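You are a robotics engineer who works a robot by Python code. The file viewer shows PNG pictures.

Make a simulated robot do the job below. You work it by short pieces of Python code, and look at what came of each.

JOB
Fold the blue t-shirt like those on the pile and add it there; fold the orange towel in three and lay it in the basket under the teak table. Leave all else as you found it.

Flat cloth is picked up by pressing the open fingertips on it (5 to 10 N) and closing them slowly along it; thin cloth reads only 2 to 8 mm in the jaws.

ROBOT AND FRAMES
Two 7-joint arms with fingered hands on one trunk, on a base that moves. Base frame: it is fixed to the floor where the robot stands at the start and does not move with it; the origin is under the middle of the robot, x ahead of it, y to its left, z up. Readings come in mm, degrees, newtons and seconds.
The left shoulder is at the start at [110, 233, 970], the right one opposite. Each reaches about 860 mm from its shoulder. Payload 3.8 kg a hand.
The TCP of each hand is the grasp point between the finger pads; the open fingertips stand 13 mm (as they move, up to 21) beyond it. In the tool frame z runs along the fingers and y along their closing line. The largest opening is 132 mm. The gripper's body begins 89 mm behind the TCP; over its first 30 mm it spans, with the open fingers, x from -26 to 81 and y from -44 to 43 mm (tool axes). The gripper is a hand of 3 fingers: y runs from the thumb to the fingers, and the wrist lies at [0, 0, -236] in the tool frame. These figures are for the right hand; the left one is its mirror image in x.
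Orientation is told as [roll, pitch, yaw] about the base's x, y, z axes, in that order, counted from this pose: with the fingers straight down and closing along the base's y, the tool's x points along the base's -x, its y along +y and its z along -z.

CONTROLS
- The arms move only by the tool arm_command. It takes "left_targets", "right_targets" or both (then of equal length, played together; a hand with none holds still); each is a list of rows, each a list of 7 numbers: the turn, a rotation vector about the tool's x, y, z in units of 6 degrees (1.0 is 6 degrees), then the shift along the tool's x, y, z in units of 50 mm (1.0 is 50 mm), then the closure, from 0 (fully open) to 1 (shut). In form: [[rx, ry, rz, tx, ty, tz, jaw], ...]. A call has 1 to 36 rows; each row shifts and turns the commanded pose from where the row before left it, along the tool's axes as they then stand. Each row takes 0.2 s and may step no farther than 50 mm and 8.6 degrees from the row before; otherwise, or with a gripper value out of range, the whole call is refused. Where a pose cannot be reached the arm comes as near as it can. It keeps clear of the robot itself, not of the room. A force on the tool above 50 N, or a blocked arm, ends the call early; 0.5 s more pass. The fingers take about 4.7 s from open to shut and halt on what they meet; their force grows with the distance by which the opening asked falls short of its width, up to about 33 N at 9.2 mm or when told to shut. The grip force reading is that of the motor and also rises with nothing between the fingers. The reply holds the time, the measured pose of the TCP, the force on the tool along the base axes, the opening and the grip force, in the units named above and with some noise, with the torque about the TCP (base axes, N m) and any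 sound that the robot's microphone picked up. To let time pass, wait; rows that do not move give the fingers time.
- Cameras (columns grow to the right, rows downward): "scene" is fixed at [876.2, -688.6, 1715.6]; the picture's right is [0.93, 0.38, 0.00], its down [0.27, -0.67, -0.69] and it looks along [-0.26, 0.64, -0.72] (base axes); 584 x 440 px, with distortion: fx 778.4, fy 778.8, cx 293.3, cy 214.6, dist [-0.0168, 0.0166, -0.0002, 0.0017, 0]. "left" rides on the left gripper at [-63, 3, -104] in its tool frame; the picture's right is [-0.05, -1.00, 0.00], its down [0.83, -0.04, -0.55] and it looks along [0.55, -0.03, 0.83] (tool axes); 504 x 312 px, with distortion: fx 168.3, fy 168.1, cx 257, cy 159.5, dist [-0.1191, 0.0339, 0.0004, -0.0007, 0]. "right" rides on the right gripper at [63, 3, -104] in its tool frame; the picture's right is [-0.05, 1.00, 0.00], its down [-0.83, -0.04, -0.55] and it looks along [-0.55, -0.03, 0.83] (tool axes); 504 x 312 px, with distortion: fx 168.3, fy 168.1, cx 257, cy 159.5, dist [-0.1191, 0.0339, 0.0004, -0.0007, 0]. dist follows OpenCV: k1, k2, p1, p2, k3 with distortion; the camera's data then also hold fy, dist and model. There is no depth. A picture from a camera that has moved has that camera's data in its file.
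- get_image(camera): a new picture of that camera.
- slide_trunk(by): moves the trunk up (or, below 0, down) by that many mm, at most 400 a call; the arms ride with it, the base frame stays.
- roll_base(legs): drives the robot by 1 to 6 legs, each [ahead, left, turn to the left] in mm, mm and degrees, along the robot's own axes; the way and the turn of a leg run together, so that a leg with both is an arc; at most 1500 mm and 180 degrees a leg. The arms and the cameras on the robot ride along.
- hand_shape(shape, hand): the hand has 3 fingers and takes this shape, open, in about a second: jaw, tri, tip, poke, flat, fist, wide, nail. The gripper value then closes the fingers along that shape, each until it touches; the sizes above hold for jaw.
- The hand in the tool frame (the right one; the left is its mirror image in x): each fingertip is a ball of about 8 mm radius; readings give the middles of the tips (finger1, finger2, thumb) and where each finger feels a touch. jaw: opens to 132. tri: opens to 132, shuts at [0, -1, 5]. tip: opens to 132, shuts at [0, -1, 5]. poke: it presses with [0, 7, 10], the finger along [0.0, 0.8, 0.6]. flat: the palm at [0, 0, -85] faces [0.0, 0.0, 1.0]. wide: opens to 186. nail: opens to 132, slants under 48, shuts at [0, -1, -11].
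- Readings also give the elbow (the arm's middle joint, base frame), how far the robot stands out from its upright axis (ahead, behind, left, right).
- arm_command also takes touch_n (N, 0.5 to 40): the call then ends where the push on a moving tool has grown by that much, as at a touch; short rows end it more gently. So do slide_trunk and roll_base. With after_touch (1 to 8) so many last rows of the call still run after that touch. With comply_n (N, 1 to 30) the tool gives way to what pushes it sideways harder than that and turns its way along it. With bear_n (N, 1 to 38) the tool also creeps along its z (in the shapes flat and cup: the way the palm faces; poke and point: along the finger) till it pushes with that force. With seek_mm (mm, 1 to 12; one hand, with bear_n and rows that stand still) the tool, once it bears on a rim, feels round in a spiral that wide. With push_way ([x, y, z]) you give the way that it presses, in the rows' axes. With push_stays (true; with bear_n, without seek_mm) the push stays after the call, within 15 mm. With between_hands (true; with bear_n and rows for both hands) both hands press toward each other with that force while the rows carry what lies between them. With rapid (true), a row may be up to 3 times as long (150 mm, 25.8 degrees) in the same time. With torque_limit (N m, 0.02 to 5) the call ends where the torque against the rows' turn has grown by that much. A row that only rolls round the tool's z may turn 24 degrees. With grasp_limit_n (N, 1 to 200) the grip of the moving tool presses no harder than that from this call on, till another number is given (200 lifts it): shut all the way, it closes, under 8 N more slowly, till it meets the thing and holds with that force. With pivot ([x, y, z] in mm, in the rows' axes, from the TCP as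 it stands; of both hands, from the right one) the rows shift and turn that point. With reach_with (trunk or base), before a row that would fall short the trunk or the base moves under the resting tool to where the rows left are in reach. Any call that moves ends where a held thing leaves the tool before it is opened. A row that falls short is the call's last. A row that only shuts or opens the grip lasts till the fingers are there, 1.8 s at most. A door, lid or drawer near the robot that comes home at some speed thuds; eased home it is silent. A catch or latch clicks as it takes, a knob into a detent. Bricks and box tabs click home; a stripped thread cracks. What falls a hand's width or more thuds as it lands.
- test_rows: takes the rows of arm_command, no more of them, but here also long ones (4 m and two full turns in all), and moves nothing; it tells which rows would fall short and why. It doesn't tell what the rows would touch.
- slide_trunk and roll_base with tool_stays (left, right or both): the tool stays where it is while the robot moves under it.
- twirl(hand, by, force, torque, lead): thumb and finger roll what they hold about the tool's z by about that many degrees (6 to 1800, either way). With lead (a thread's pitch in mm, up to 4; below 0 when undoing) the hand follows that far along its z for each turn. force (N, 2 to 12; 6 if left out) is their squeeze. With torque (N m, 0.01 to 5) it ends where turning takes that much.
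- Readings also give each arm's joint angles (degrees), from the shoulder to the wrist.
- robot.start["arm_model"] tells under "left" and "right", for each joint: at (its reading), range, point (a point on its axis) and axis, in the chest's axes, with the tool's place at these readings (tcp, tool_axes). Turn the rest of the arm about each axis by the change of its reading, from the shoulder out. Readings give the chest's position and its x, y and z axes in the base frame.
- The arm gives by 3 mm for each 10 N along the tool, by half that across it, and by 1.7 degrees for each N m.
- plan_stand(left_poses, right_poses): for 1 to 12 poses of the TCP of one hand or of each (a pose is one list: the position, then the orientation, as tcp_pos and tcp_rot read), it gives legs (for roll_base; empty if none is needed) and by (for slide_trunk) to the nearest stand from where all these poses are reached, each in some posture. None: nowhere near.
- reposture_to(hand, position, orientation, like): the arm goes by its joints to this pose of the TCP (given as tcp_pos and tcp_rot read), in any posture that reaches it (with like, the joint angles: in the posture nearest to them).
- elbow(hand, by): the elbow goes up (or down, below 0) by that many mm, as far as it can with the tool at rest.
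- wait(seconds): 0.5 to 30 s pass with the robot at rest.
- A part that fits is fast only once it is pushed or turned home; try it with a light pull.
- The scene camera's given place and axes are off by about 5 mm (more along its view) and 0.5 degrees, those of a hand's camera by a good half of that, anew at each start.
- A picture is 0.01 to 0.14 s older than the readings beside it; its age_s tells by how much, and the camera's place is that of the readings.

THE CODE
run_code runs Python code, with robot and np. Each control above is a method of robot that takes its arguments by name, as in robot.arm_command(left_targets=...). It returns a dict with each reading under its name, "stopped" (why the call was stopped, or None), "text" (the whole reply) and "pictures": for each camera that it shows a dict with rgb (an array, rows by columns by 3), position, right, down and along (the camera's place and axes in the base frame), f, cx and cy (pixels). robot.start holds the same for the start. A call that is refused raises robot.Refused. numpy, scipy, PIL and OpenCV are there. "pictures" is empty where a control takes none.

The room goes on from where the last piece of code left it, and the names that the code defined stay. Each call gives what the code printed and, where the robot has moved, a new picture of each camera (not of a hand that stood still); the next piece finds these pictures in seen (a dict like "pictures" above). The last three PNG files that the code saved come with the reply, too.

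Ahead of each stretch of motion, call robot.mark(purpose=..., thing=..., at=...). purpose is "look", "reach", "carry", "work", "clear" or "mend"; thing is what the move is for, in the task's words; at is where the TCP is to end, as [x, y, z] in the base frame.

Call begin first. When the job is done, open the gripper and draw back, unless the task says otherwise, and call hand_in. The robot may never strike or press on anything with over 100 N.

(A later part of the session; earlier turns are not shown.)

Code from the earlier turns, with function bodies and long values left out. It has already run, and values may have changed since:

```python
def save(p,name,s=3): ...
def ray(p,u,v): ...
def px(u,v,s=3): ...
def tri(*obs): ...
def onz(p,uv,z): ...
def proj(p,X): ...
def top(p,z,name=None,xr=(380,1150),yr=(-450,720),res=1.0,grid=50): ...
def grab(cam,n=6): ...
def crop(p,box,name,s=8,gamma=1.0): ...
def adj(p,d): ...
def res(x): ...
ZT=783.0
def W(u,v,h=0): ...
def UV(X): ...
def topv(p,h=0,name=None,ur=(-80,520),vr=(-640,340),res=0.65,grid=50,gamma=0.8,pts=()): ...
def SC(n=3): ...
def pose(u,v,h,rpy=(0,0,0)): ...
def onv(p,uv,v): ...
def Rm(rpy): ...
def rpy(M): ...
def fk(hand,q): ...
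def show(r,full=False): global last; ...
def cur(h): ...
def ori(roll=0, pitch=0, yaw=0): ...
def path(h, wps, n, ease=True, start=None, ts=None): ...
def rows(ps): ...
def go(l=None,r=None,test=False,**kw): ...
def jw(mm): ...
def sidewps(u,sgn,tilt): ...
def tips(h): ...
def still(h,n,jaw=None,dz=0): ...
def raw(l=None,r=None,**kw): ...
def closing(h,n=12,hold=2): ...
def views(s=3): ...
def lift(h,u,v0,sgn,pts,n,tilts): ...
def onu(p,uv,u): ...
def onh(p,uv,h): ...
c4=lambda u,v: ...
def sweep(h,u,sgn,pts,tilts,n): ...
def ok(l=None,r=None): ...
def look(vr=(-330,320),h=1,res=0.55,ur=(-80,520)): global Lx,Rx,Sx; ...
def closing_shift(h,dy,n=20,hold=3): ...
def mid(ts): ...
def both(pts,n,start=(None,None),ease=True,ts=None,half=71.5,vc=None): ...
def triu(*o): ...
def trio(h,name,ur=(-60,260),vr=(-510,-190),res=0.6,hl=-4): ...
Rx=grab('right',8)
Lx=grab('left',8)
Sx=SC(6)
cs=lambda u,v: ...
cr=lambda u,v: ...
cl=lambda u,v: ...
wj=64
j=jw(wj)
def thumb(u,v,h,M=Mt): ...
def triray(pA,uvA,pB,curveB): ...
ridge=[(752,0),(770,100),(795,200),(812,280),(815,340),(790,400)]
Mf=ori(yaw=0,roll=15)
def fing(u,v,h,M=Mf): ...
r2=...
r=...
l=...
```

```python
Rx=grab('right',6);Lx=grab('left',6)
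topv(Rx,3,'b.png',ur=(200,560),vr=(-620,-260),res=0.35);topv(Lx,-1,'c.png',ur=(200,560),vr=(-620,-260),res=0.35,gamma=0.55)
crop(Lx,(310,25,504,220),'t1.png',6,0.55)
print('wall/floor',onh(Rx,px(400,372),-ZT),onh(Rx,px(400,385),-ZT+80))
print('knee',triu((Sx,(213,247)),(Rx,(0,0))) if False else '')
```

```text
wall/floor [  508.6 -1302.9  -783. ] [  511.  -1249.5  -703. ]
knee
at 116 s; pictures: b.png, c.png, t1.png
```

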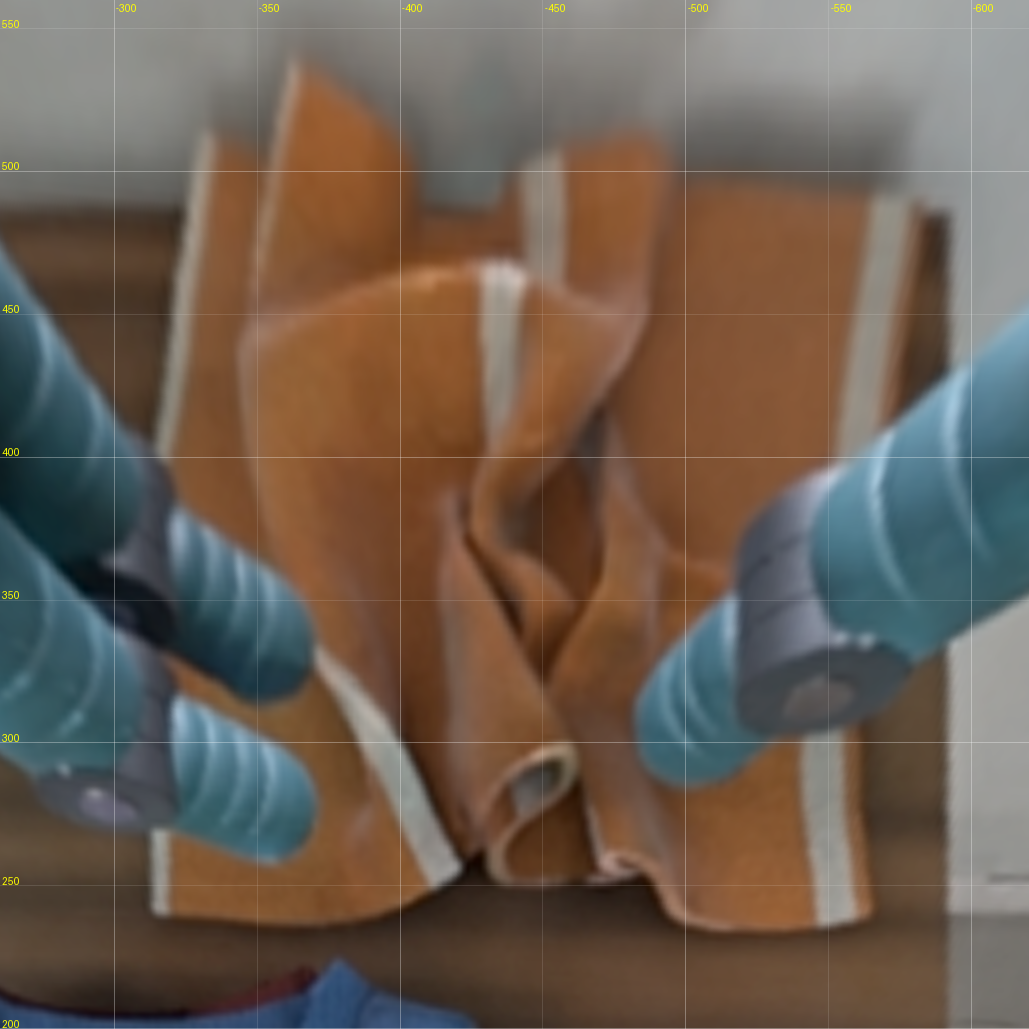

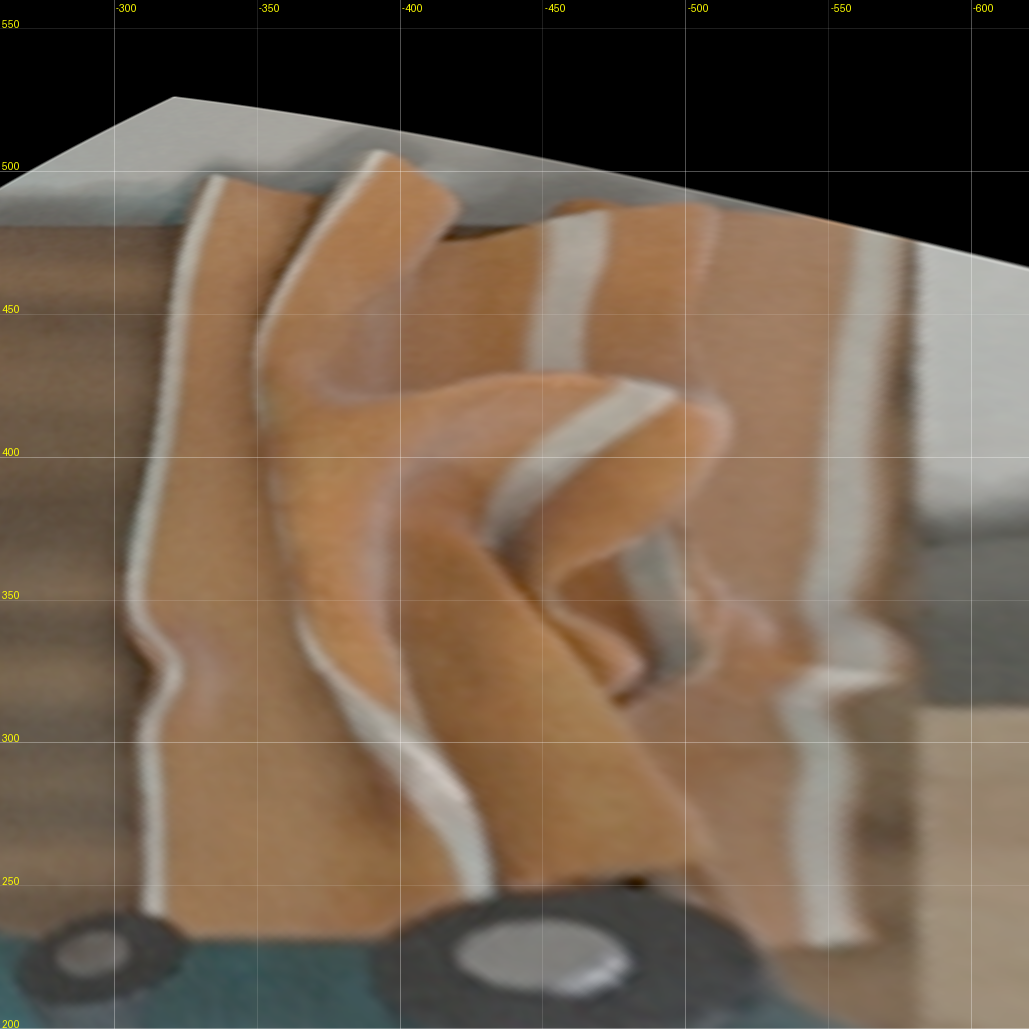

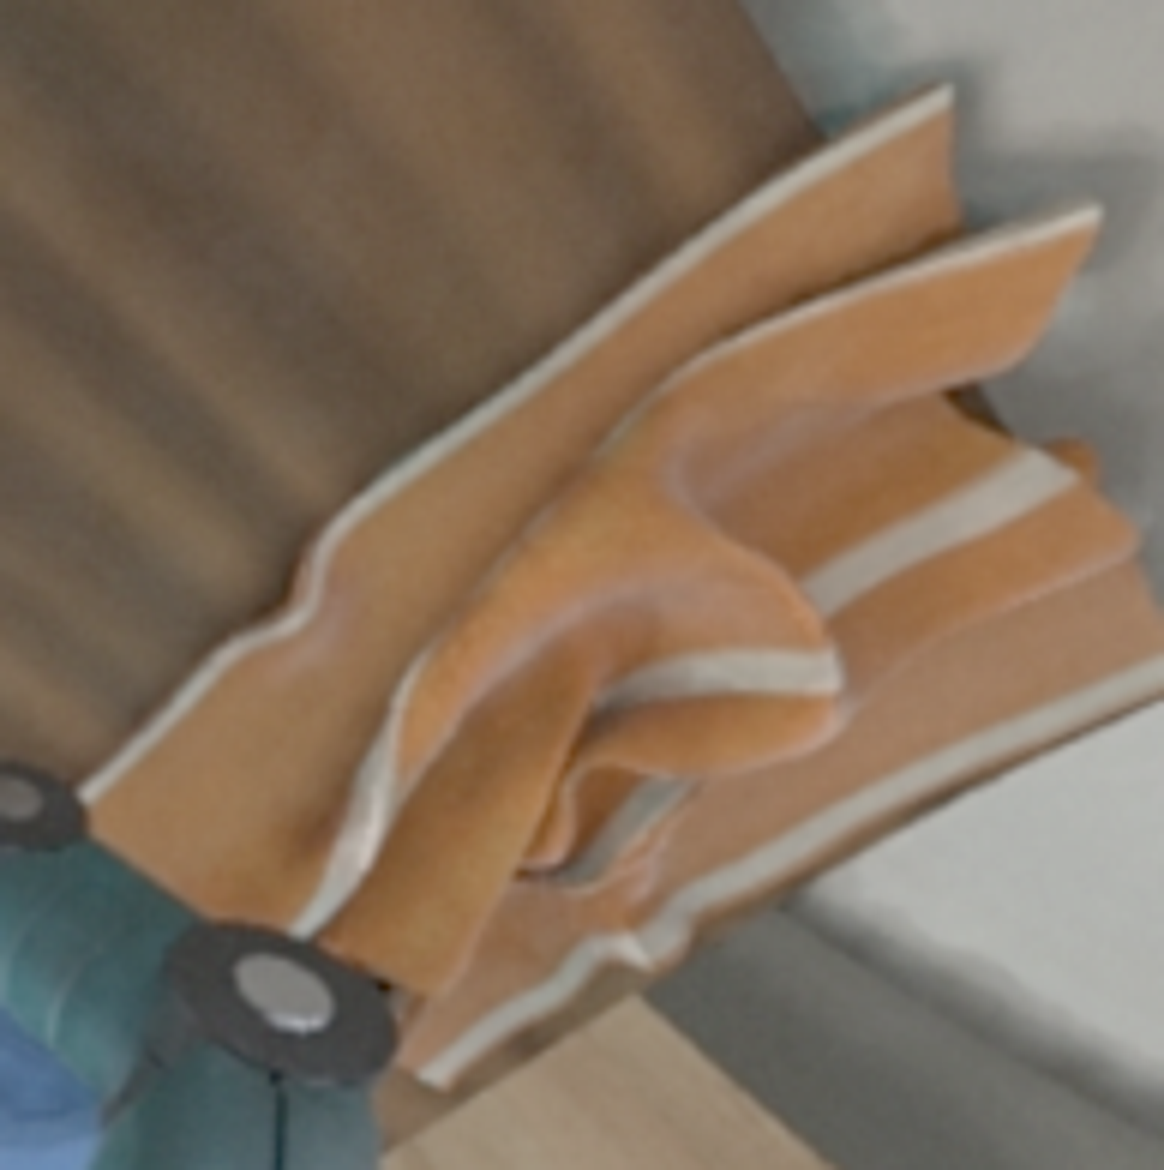

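```python
robot.mark(purpose='reach',thing='orange towel',at=list(W(438,-318,15)))
x=show(robot.roll_base(legs=[[94,-179,11]],tool_stays='right'))
look(vr=(-620,-160),ur=(150,520),h=3,res=0.4)
```

```text
t 121.3 stopped None
left uvh [ 318.5 -233.5  169.5] rot [ 0.2 -0.1 49. ] F [0.3, 0.4, 0.3] w 40.6 gf 0.0 q [124.2, 50.4, -71.4, 88.3, -78.0, 98.9, 30.1] elb [224.7  44.4 355.1]
right uvh [ 217.2 -419.   169.8] rot [0.  0.2 5.8] F [-0.2, 0.2, 0.1] w 43.4 gf 0.0 q [115.5, 62.1, -59.9, 108.6, 103.2, -103.1, -24.9] elb [  70.3 -668.2  333.1]
left_fingertips: [[-12.2, 28.0, 4.7], [11.9, 28.0, 5.1], [-0.2, -29.4, 3.7]] | right_fingertips: [[12.4, 31.5, 6.0], [-11.8, 31.0, 6.1], [-0.7, -31.2, 4.4]] | trunk travel left (down, up): [-358.0, 123.0] | robot x, y, heading: [279.1, 79.7, -4.3] | chest position: [323.9, 75.6, 1056.9]
at 121 s; pictures: scene, left, t1.png, b.png, c.png
```

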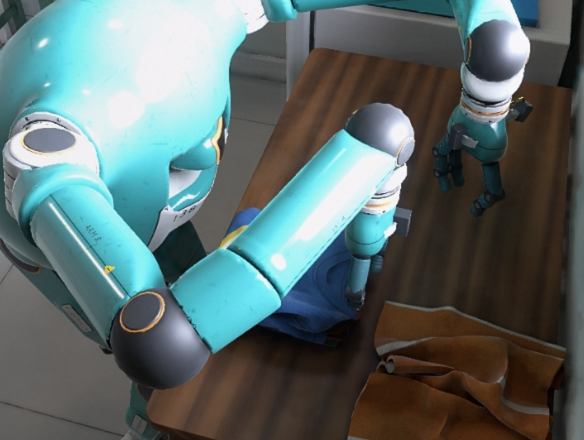

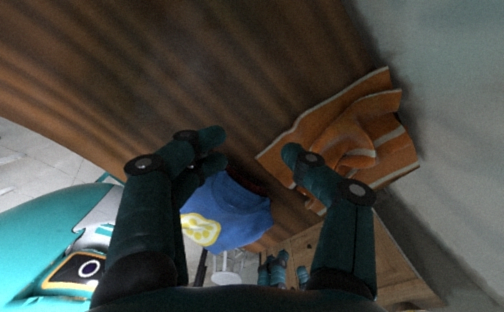

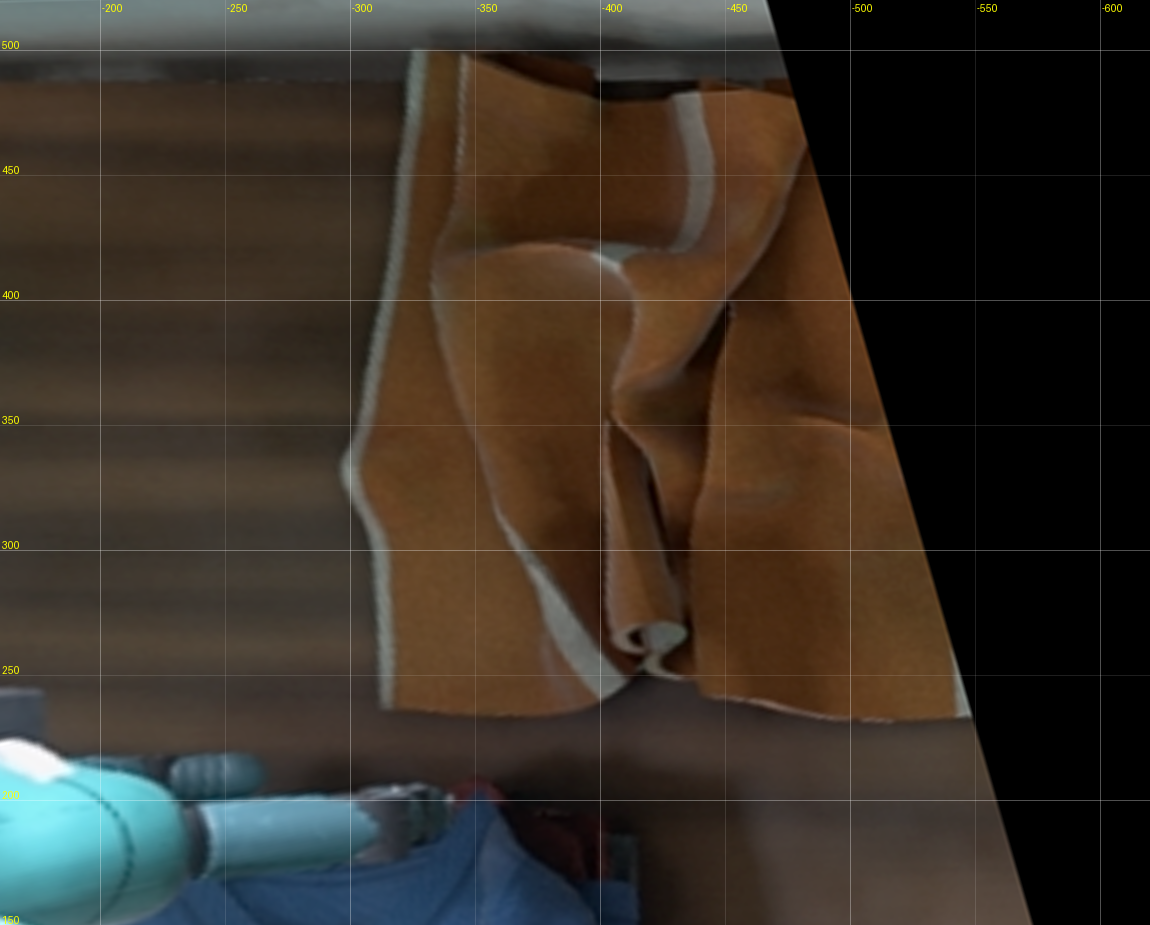

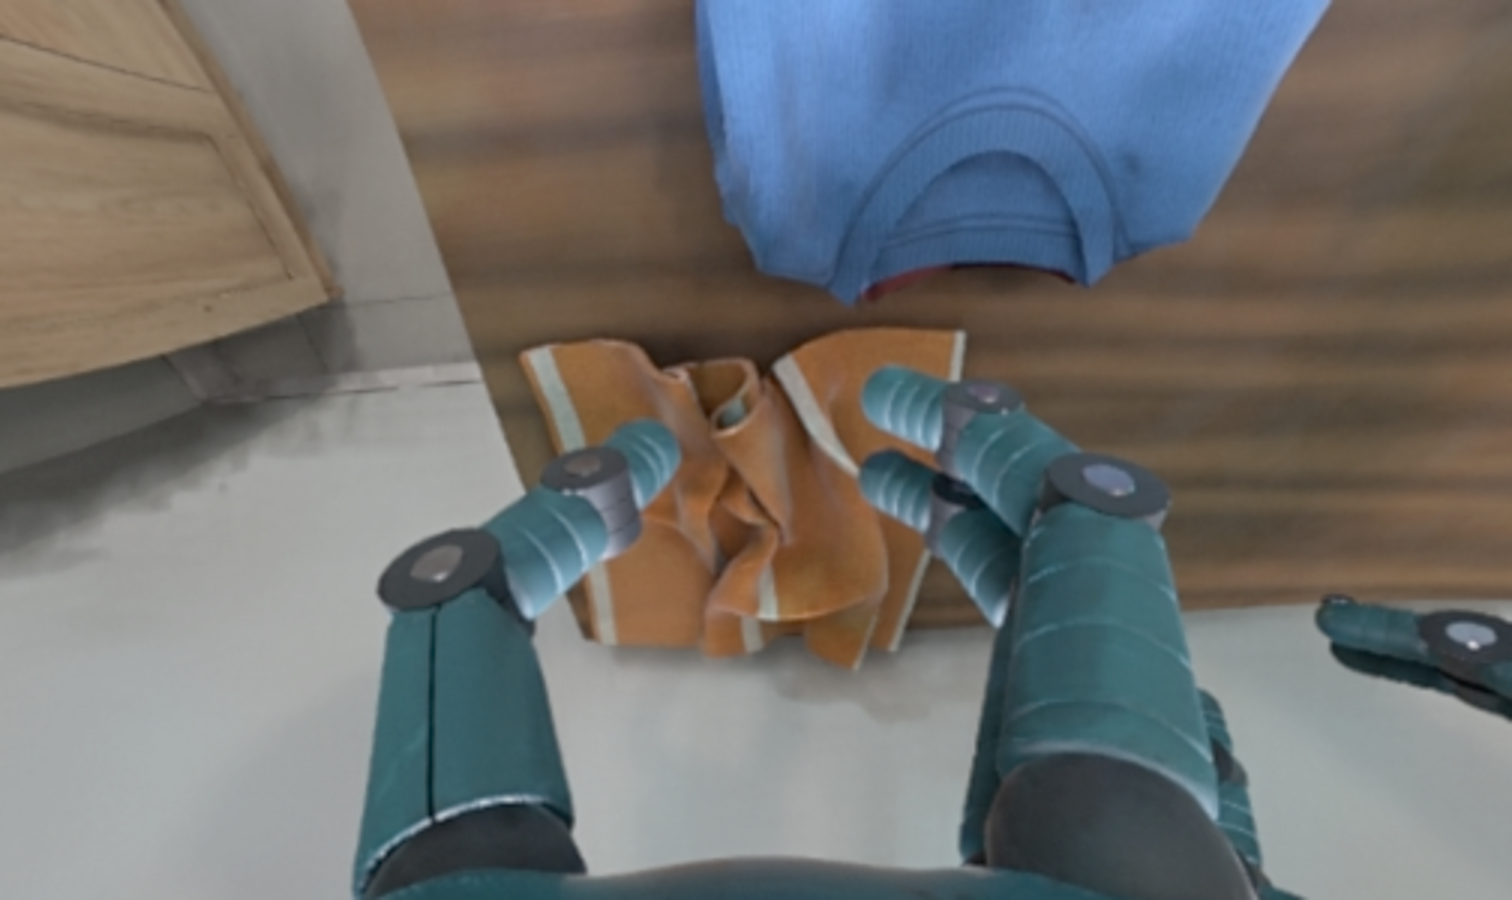

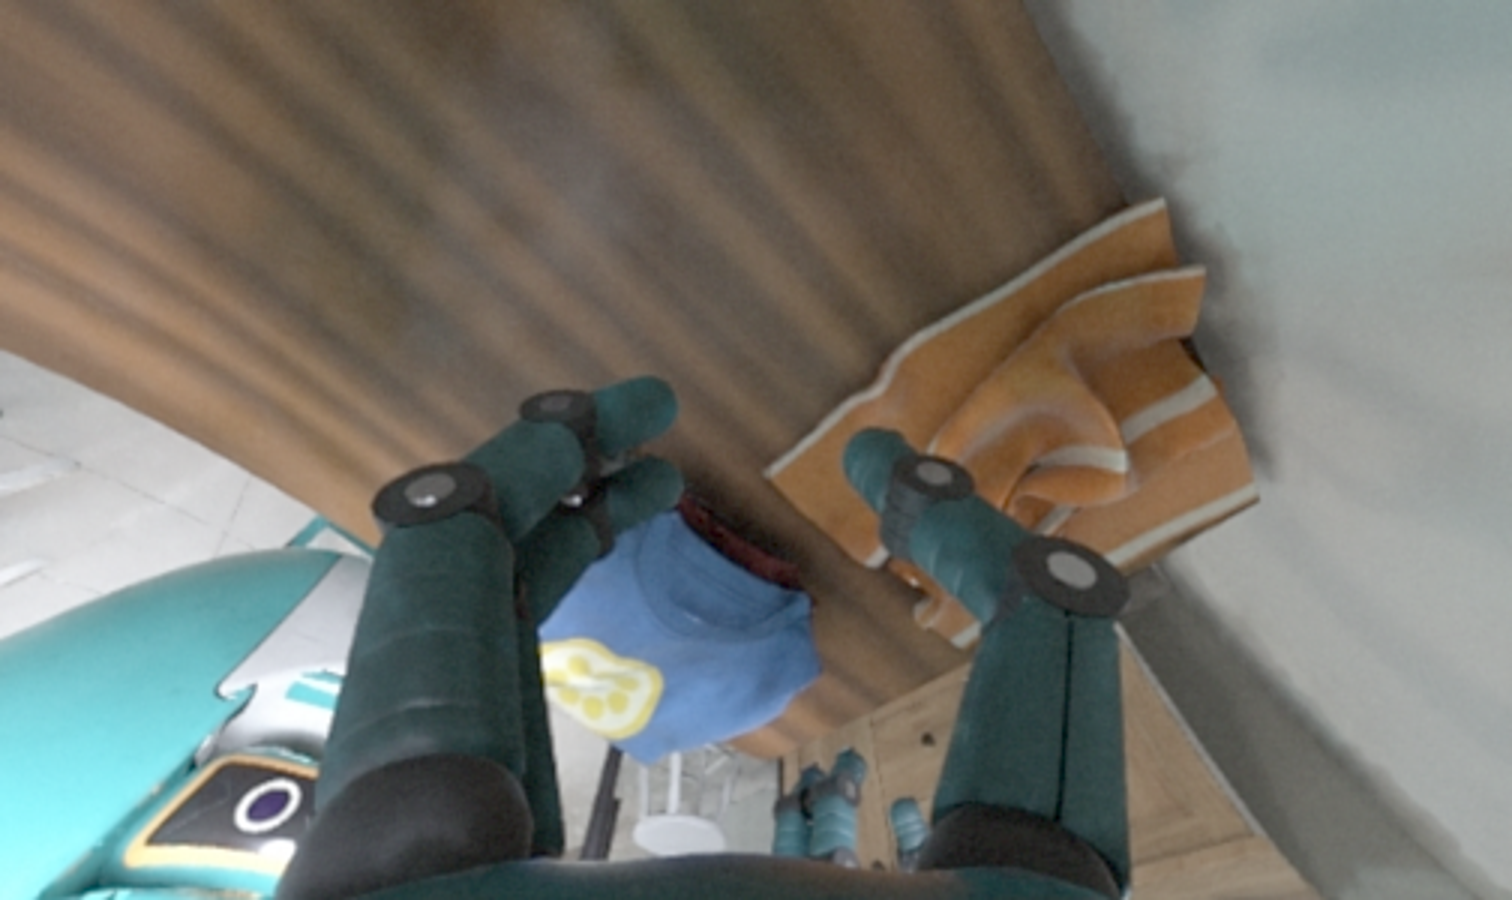

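```python
ML=ori(roll=2,pitch=-14,yaw=-3);MR=ori(pitch=-5,yaw=0)
l=path('left',[(W(395,-292,90),ori(pitch=-10,yaw=15),jw(38)),(W(438,-308,24),ML,jw(36))],12)
r=path('right',[(W(255,-360,100),ori(pitch=-3),jw(38)),(W(268,-339,30),MR,jw(33))],12)
if ok(l,r):
    x=go(l,r);look(vr=(-620,-160),ur=(150,520),h=3,res=0.4)
    topv(Lx,-3,'b.png',ur=(370,520),vr=(-400,-240),res=0.2,pts=tips('left'),gamma=0.55,grid=10);topv(Rx,3,'c.png',ur=(200,350),vr=(-420,-260),res=0.2,pts=tips('right'),grid=10)
    print(tips('left'),tips('right'))
```

```text
t 124.0 stopped None
left uvh [ 438.3 -307.9   23.1] rot [  3.  -13.7   2.6] F [0.2, -0.1, 0.2] w 35.8 gf 0.0 q [116.7, 29.2, -81.5, 59.0, -99.7, 80.8, -26.2] elb [230.  -60.7 279.8]
right uvh [ 268.5 -338.4   29.5] rot [ 0.2 -4.8  5.9] F [-0.2, 0.1, 0.1] w 32.6 gf 0.0 q [107.3, 45.9, -70.4, 102.1, 82.7, -89.4, -20.6] elb [ 116.9 -606.8  259.9]
left_fingertips: [[-12.3, 26.4, 5.2], [11.7, 26.2, 4.7], [0.7, -27.1, 3.7]] | right_fingertips: [[11.5, 25.3, 6.2], [-12.3, 24.6, 6.5], [0.3, -26.0, 4.2]] | left joints allow a turn about the tool's z of: [140.0, -200.0] | right joints allow a turn about the tool's z of: [200.0, -150.0] | trunk travel left (down, up): [-358.0, 123.0] | robot x, y, heading: [279.2, 79.7, -4.3] | chest position: [324.4, 75.6, 1056.7]
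[array([ 452.7, -282.1,   22.3]), array([ 429.3, -281. ,   17.1]), array([ 437.3, -334.8,   18. ])] [array([ 257.5, -313.1,   22.4]), array([ 281.3, -313.8,   24.1]), array([ 268.5, -364.4,   25.2])]
at 124 s; pictures: scene, right, left, t1.png, b.png, c.png
```

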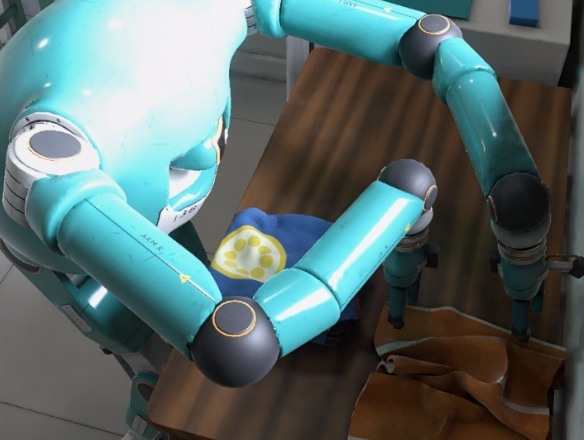

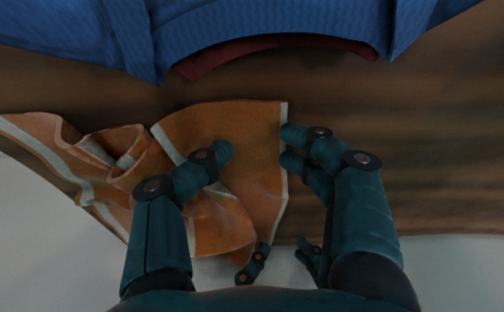

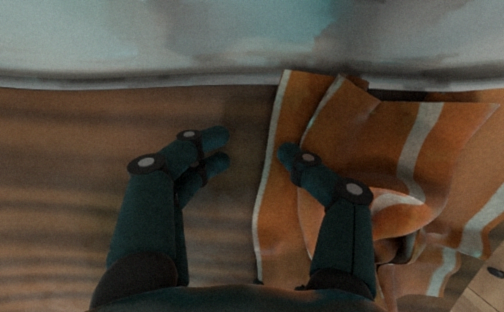

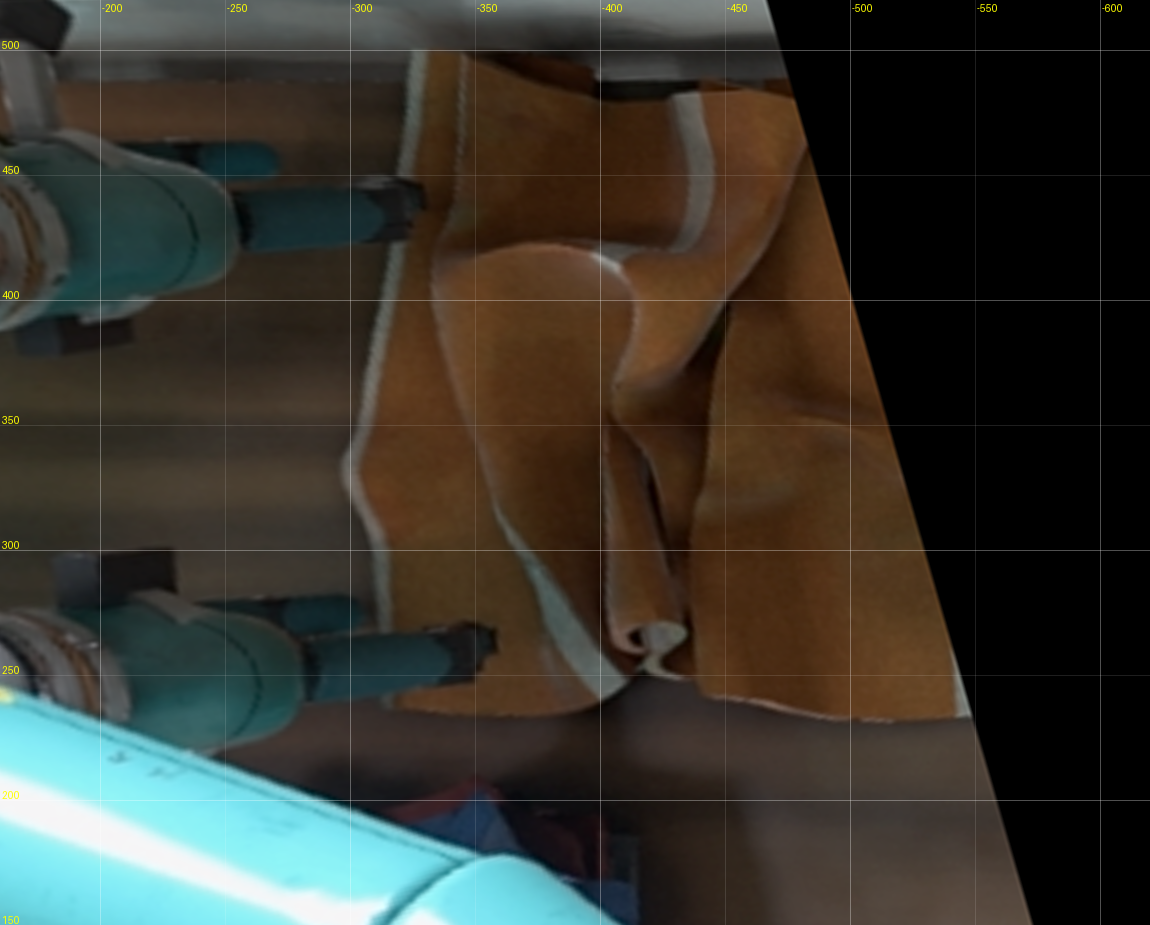

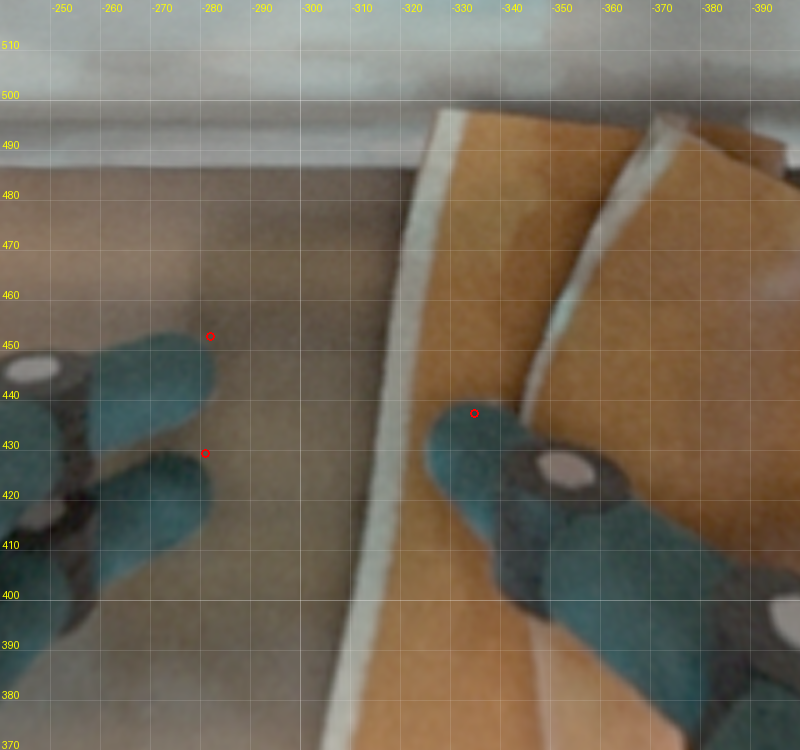

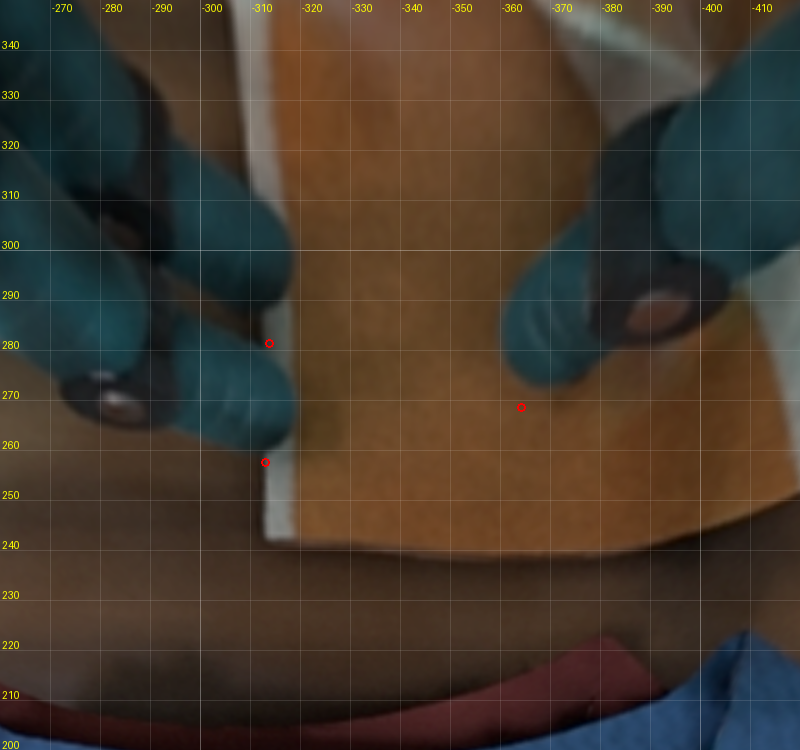

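```python
l=path('left',[(W(440,-306,13),ML,jw(36)),(W(441,-327,12),ML,jw(36))],7,ts=[0,3,7])
r=path('right',[(W(268,-344,19),MR,jw(33))],7)
if ok(l,r):
    x=go(l,r,touch_n=6)
    x=raw(still('left',5),still('right',5),bear_n=7)
    look(vr=(-620,-160),ur=(150,520),h=3,res=0.4)
    topv(Lx,-3,'t1.png',ur=(370,520),vr=(-400,-240),res=0.2,pts=tips('left'),gamma=0.55,grid=10)
    print(tips('left'),tips('right'))
```

```text
t 126.1 stopped None
left uvh [ 440.8 -326.8   12.4] rot [  2.5 -13.8   2.8] F [-0.1, 0.2, 0.2] w 35.8 gf 0.0 q [116.4, 25.0, -81.6, 53.3, -100.0, 79.4, -27.5] elb [224.5 -83.1 271.9]
right uvh [ 268.2 -344.8   19. ] rot [-0.4 -5.   5.9] F [-0.1, 0.0, 0.3] w 32.5 gf 0.1 q [106.3, 46.4, -71.0, 102.5, 81.4, -88.8, -20.8] elb [ 114.7 -610.6  255.1]
left_fingertips: [[-12.3, 26.4, 5.2], [11.7, 26.2, 4.7], [0.7, -27.1, 3.7]] | right_fingertips: [[11.5, 25.3, 6.2], [-12.3, 24.6, 6.5], [0.3, -26.0, 4.2]] | left joints allow a turn about the tool's z of: [140.0, -200.0] | right joints allow a turn about the tool's z of: [200.0, -150.0] | trunk travel left (down, up): [-358.0, 123.0] | robot x, y, heading: [279.2, 79.7, -4.3] | chest position: [324.3, 75.8, 1056.7]
t 127.3 stopped None
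left uvh [ 441.8 -326.7    8.4] rot [  2.5 -13.9   2.8] F [-1.3, 0.9, 6.8] w 37.1 gf 0.0 q [116.1, 24.5, -81.7, 52.3, -100.2, 78.9, -28.0] elb [223.5 -84.  269. ]
right uvh [ 268.2 -343.7   15.7] rot [ 0.  -5.2  5.9] F [-0.1, 0.3, 6.5] w 32.6 gf 0.1 q [105.7, 46.3, -71.0, 102.4, 80.9, -88.2, -20.9] elb [ 113.2 -611.5  251.9]
left_mean force: [-0.81, 0.53, 3.93] | left_fingertips: [[-12.3, 26.4, 5.2], [11.7, 26.2, 4.7], [0.7, -27.1, 3.7]] | left_touch: [-, [16.1, 25.0, 13.6], -] | right_mean force: [0.15, 0.11, 4.5] | right_fingertips: [[11.9, 24.4, 4.8], [-11.6, 25.1, 4.6], [0.3, -26.0, 4.2]] | left joints allow a turn about the tool's z of: [140.0, -200.0] | right joints allow a turn about the tool's z of: [200.0, -150.0] | trunk travel left (down, up): [-358.0, 123.0] | robot x, y, heading: [279.2, 79.7, -4.3] | chest position: [323.5, 75.9, 1056.8]
[array([ 456.2, -300.8,    7.4]), array([ 432.8, -299.8,    2.1]), array([ 440.8, -353.6,    3.5])] [array([ 256.8, -319.2,    9.8]), array([ 280.2, -318.6,   12.2]), array([ 268.3, -369.7,   11.5])]
at 127 s; pictures: scene, right, left, b.png, c.png, t1.png
```

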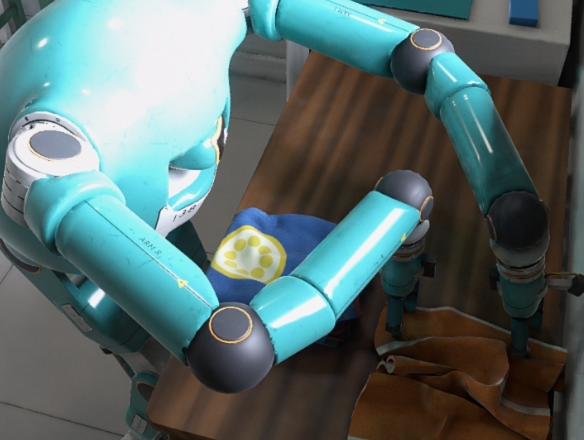

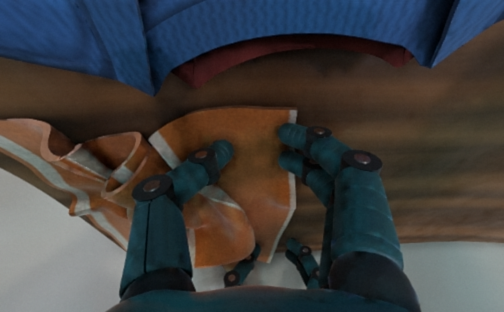

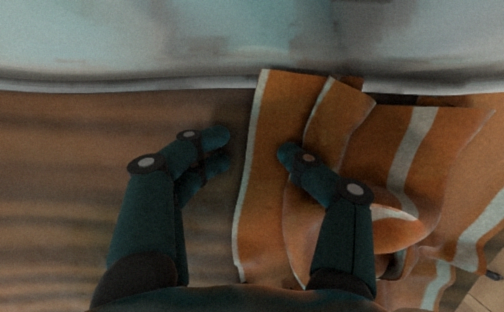

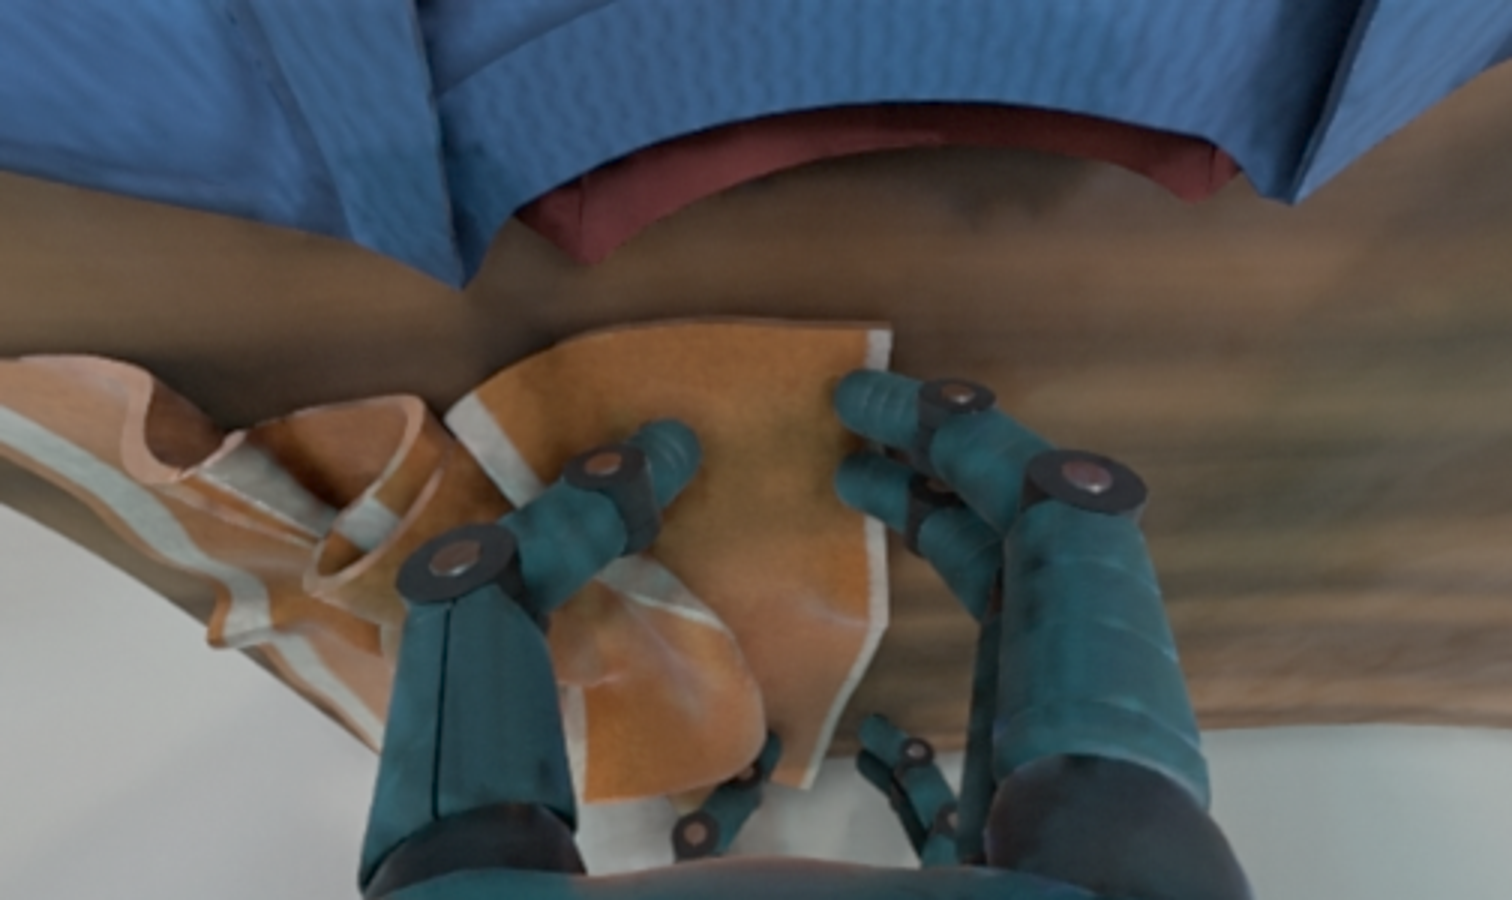

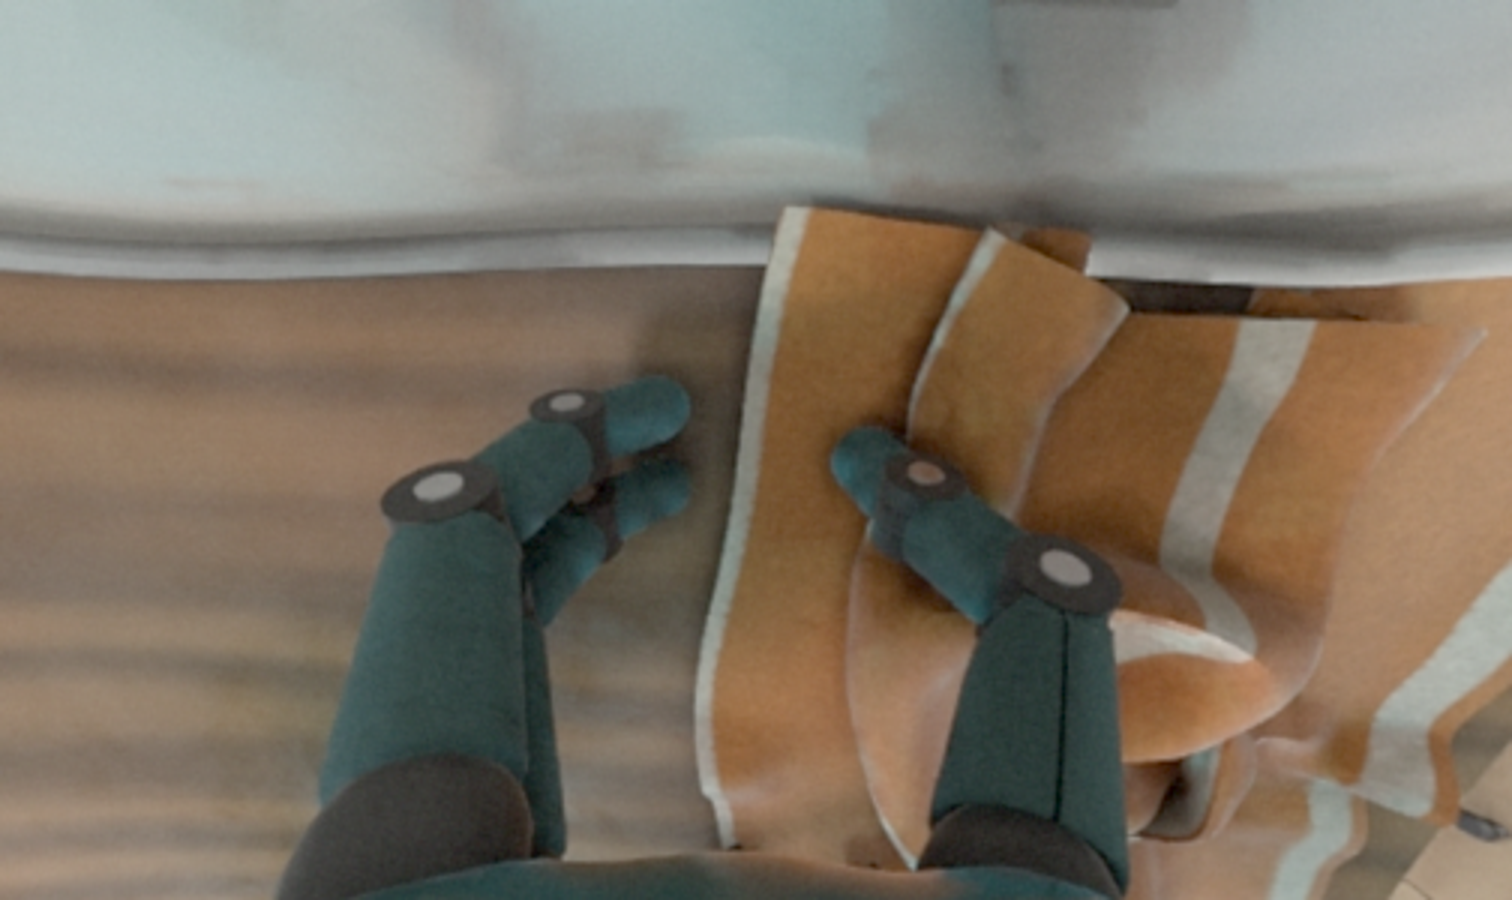

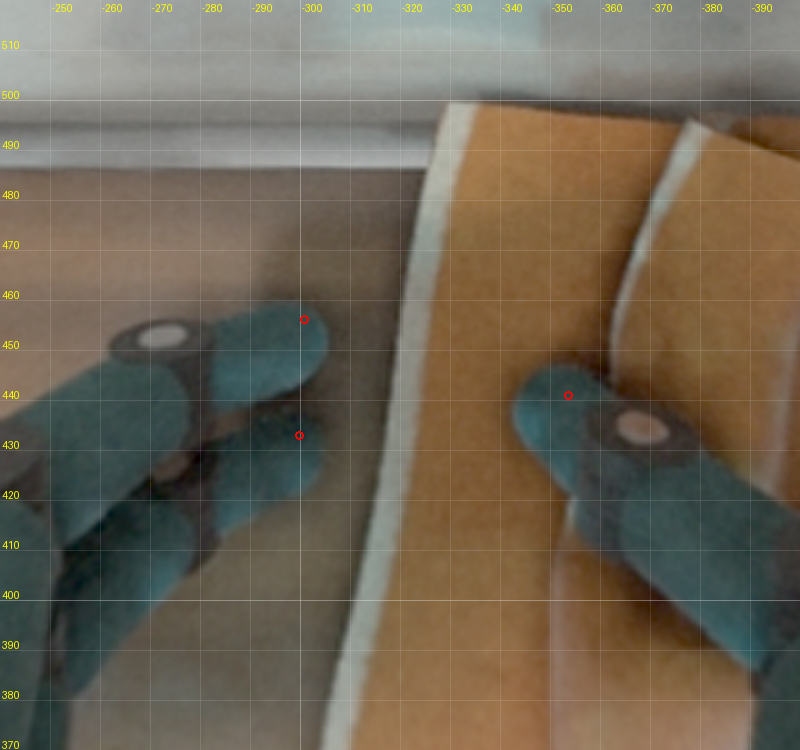

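```python
x=raw(closing('left',7,2),closing('right',7,2),bear_n=7)
look(vr=(-620,-160),ur=(150,520),h=3,res=0.6)
crop(Rx,(170,70,340,240),'b.png',5,0.6);crop(Lx,(170,50,340,220),'c.png',5,0.55)
```

```text
t 131.6 stopped None
left uvh [ 443.2 -326.2    4.7] rot [  2.5 -13.9   2.8] F [-0.1, 3.0, 7.6] w 1.9 gf 33.0 q [115.8, 24.2, -81.8, 51.7, -100.4, 78.6, -28.3] elb [223.3 -86.  266.9]
right uvh [ 268.2 -343.4   13.1] rot [-0.1 -5.2  5.9] F [-0.2, 0.7, 7.5] w 8.3 gf 33.5 q [105.5, 46.2, -71.1, 102.4, 80.6, -88.1, -20.8] elb [ 113.6 -610.3  251. ]
left_mean force: [-0.26, 1.27, 6.5] | left_fingertips: [[-12.2, 1.5, 2.0], [11.9, 2.4, 0.4], [0.6, 3.4, -2.5]] | right_mean force: [-0.27, 0.4, 6.94] | right_fingertips: [[12.1, 7.5, 2.8], [-11.8, 6.3, 2.6], [-0.3, -5.7, 1.4]] | left joints allow a turn about the tool's z of: [140.0, -200.0] | right joints allow a turn about the tool's z of: [200.0, -150.0] | trunk travel left (down, up): [-358.0, 123.0] | robot x, y, heading: [279.2, 79.7, -4.3] | chest position: [323.7, 76.1, 1056.8]
at 132 s; pictures: scene, right, left, t1.png, b.png, c.png
```

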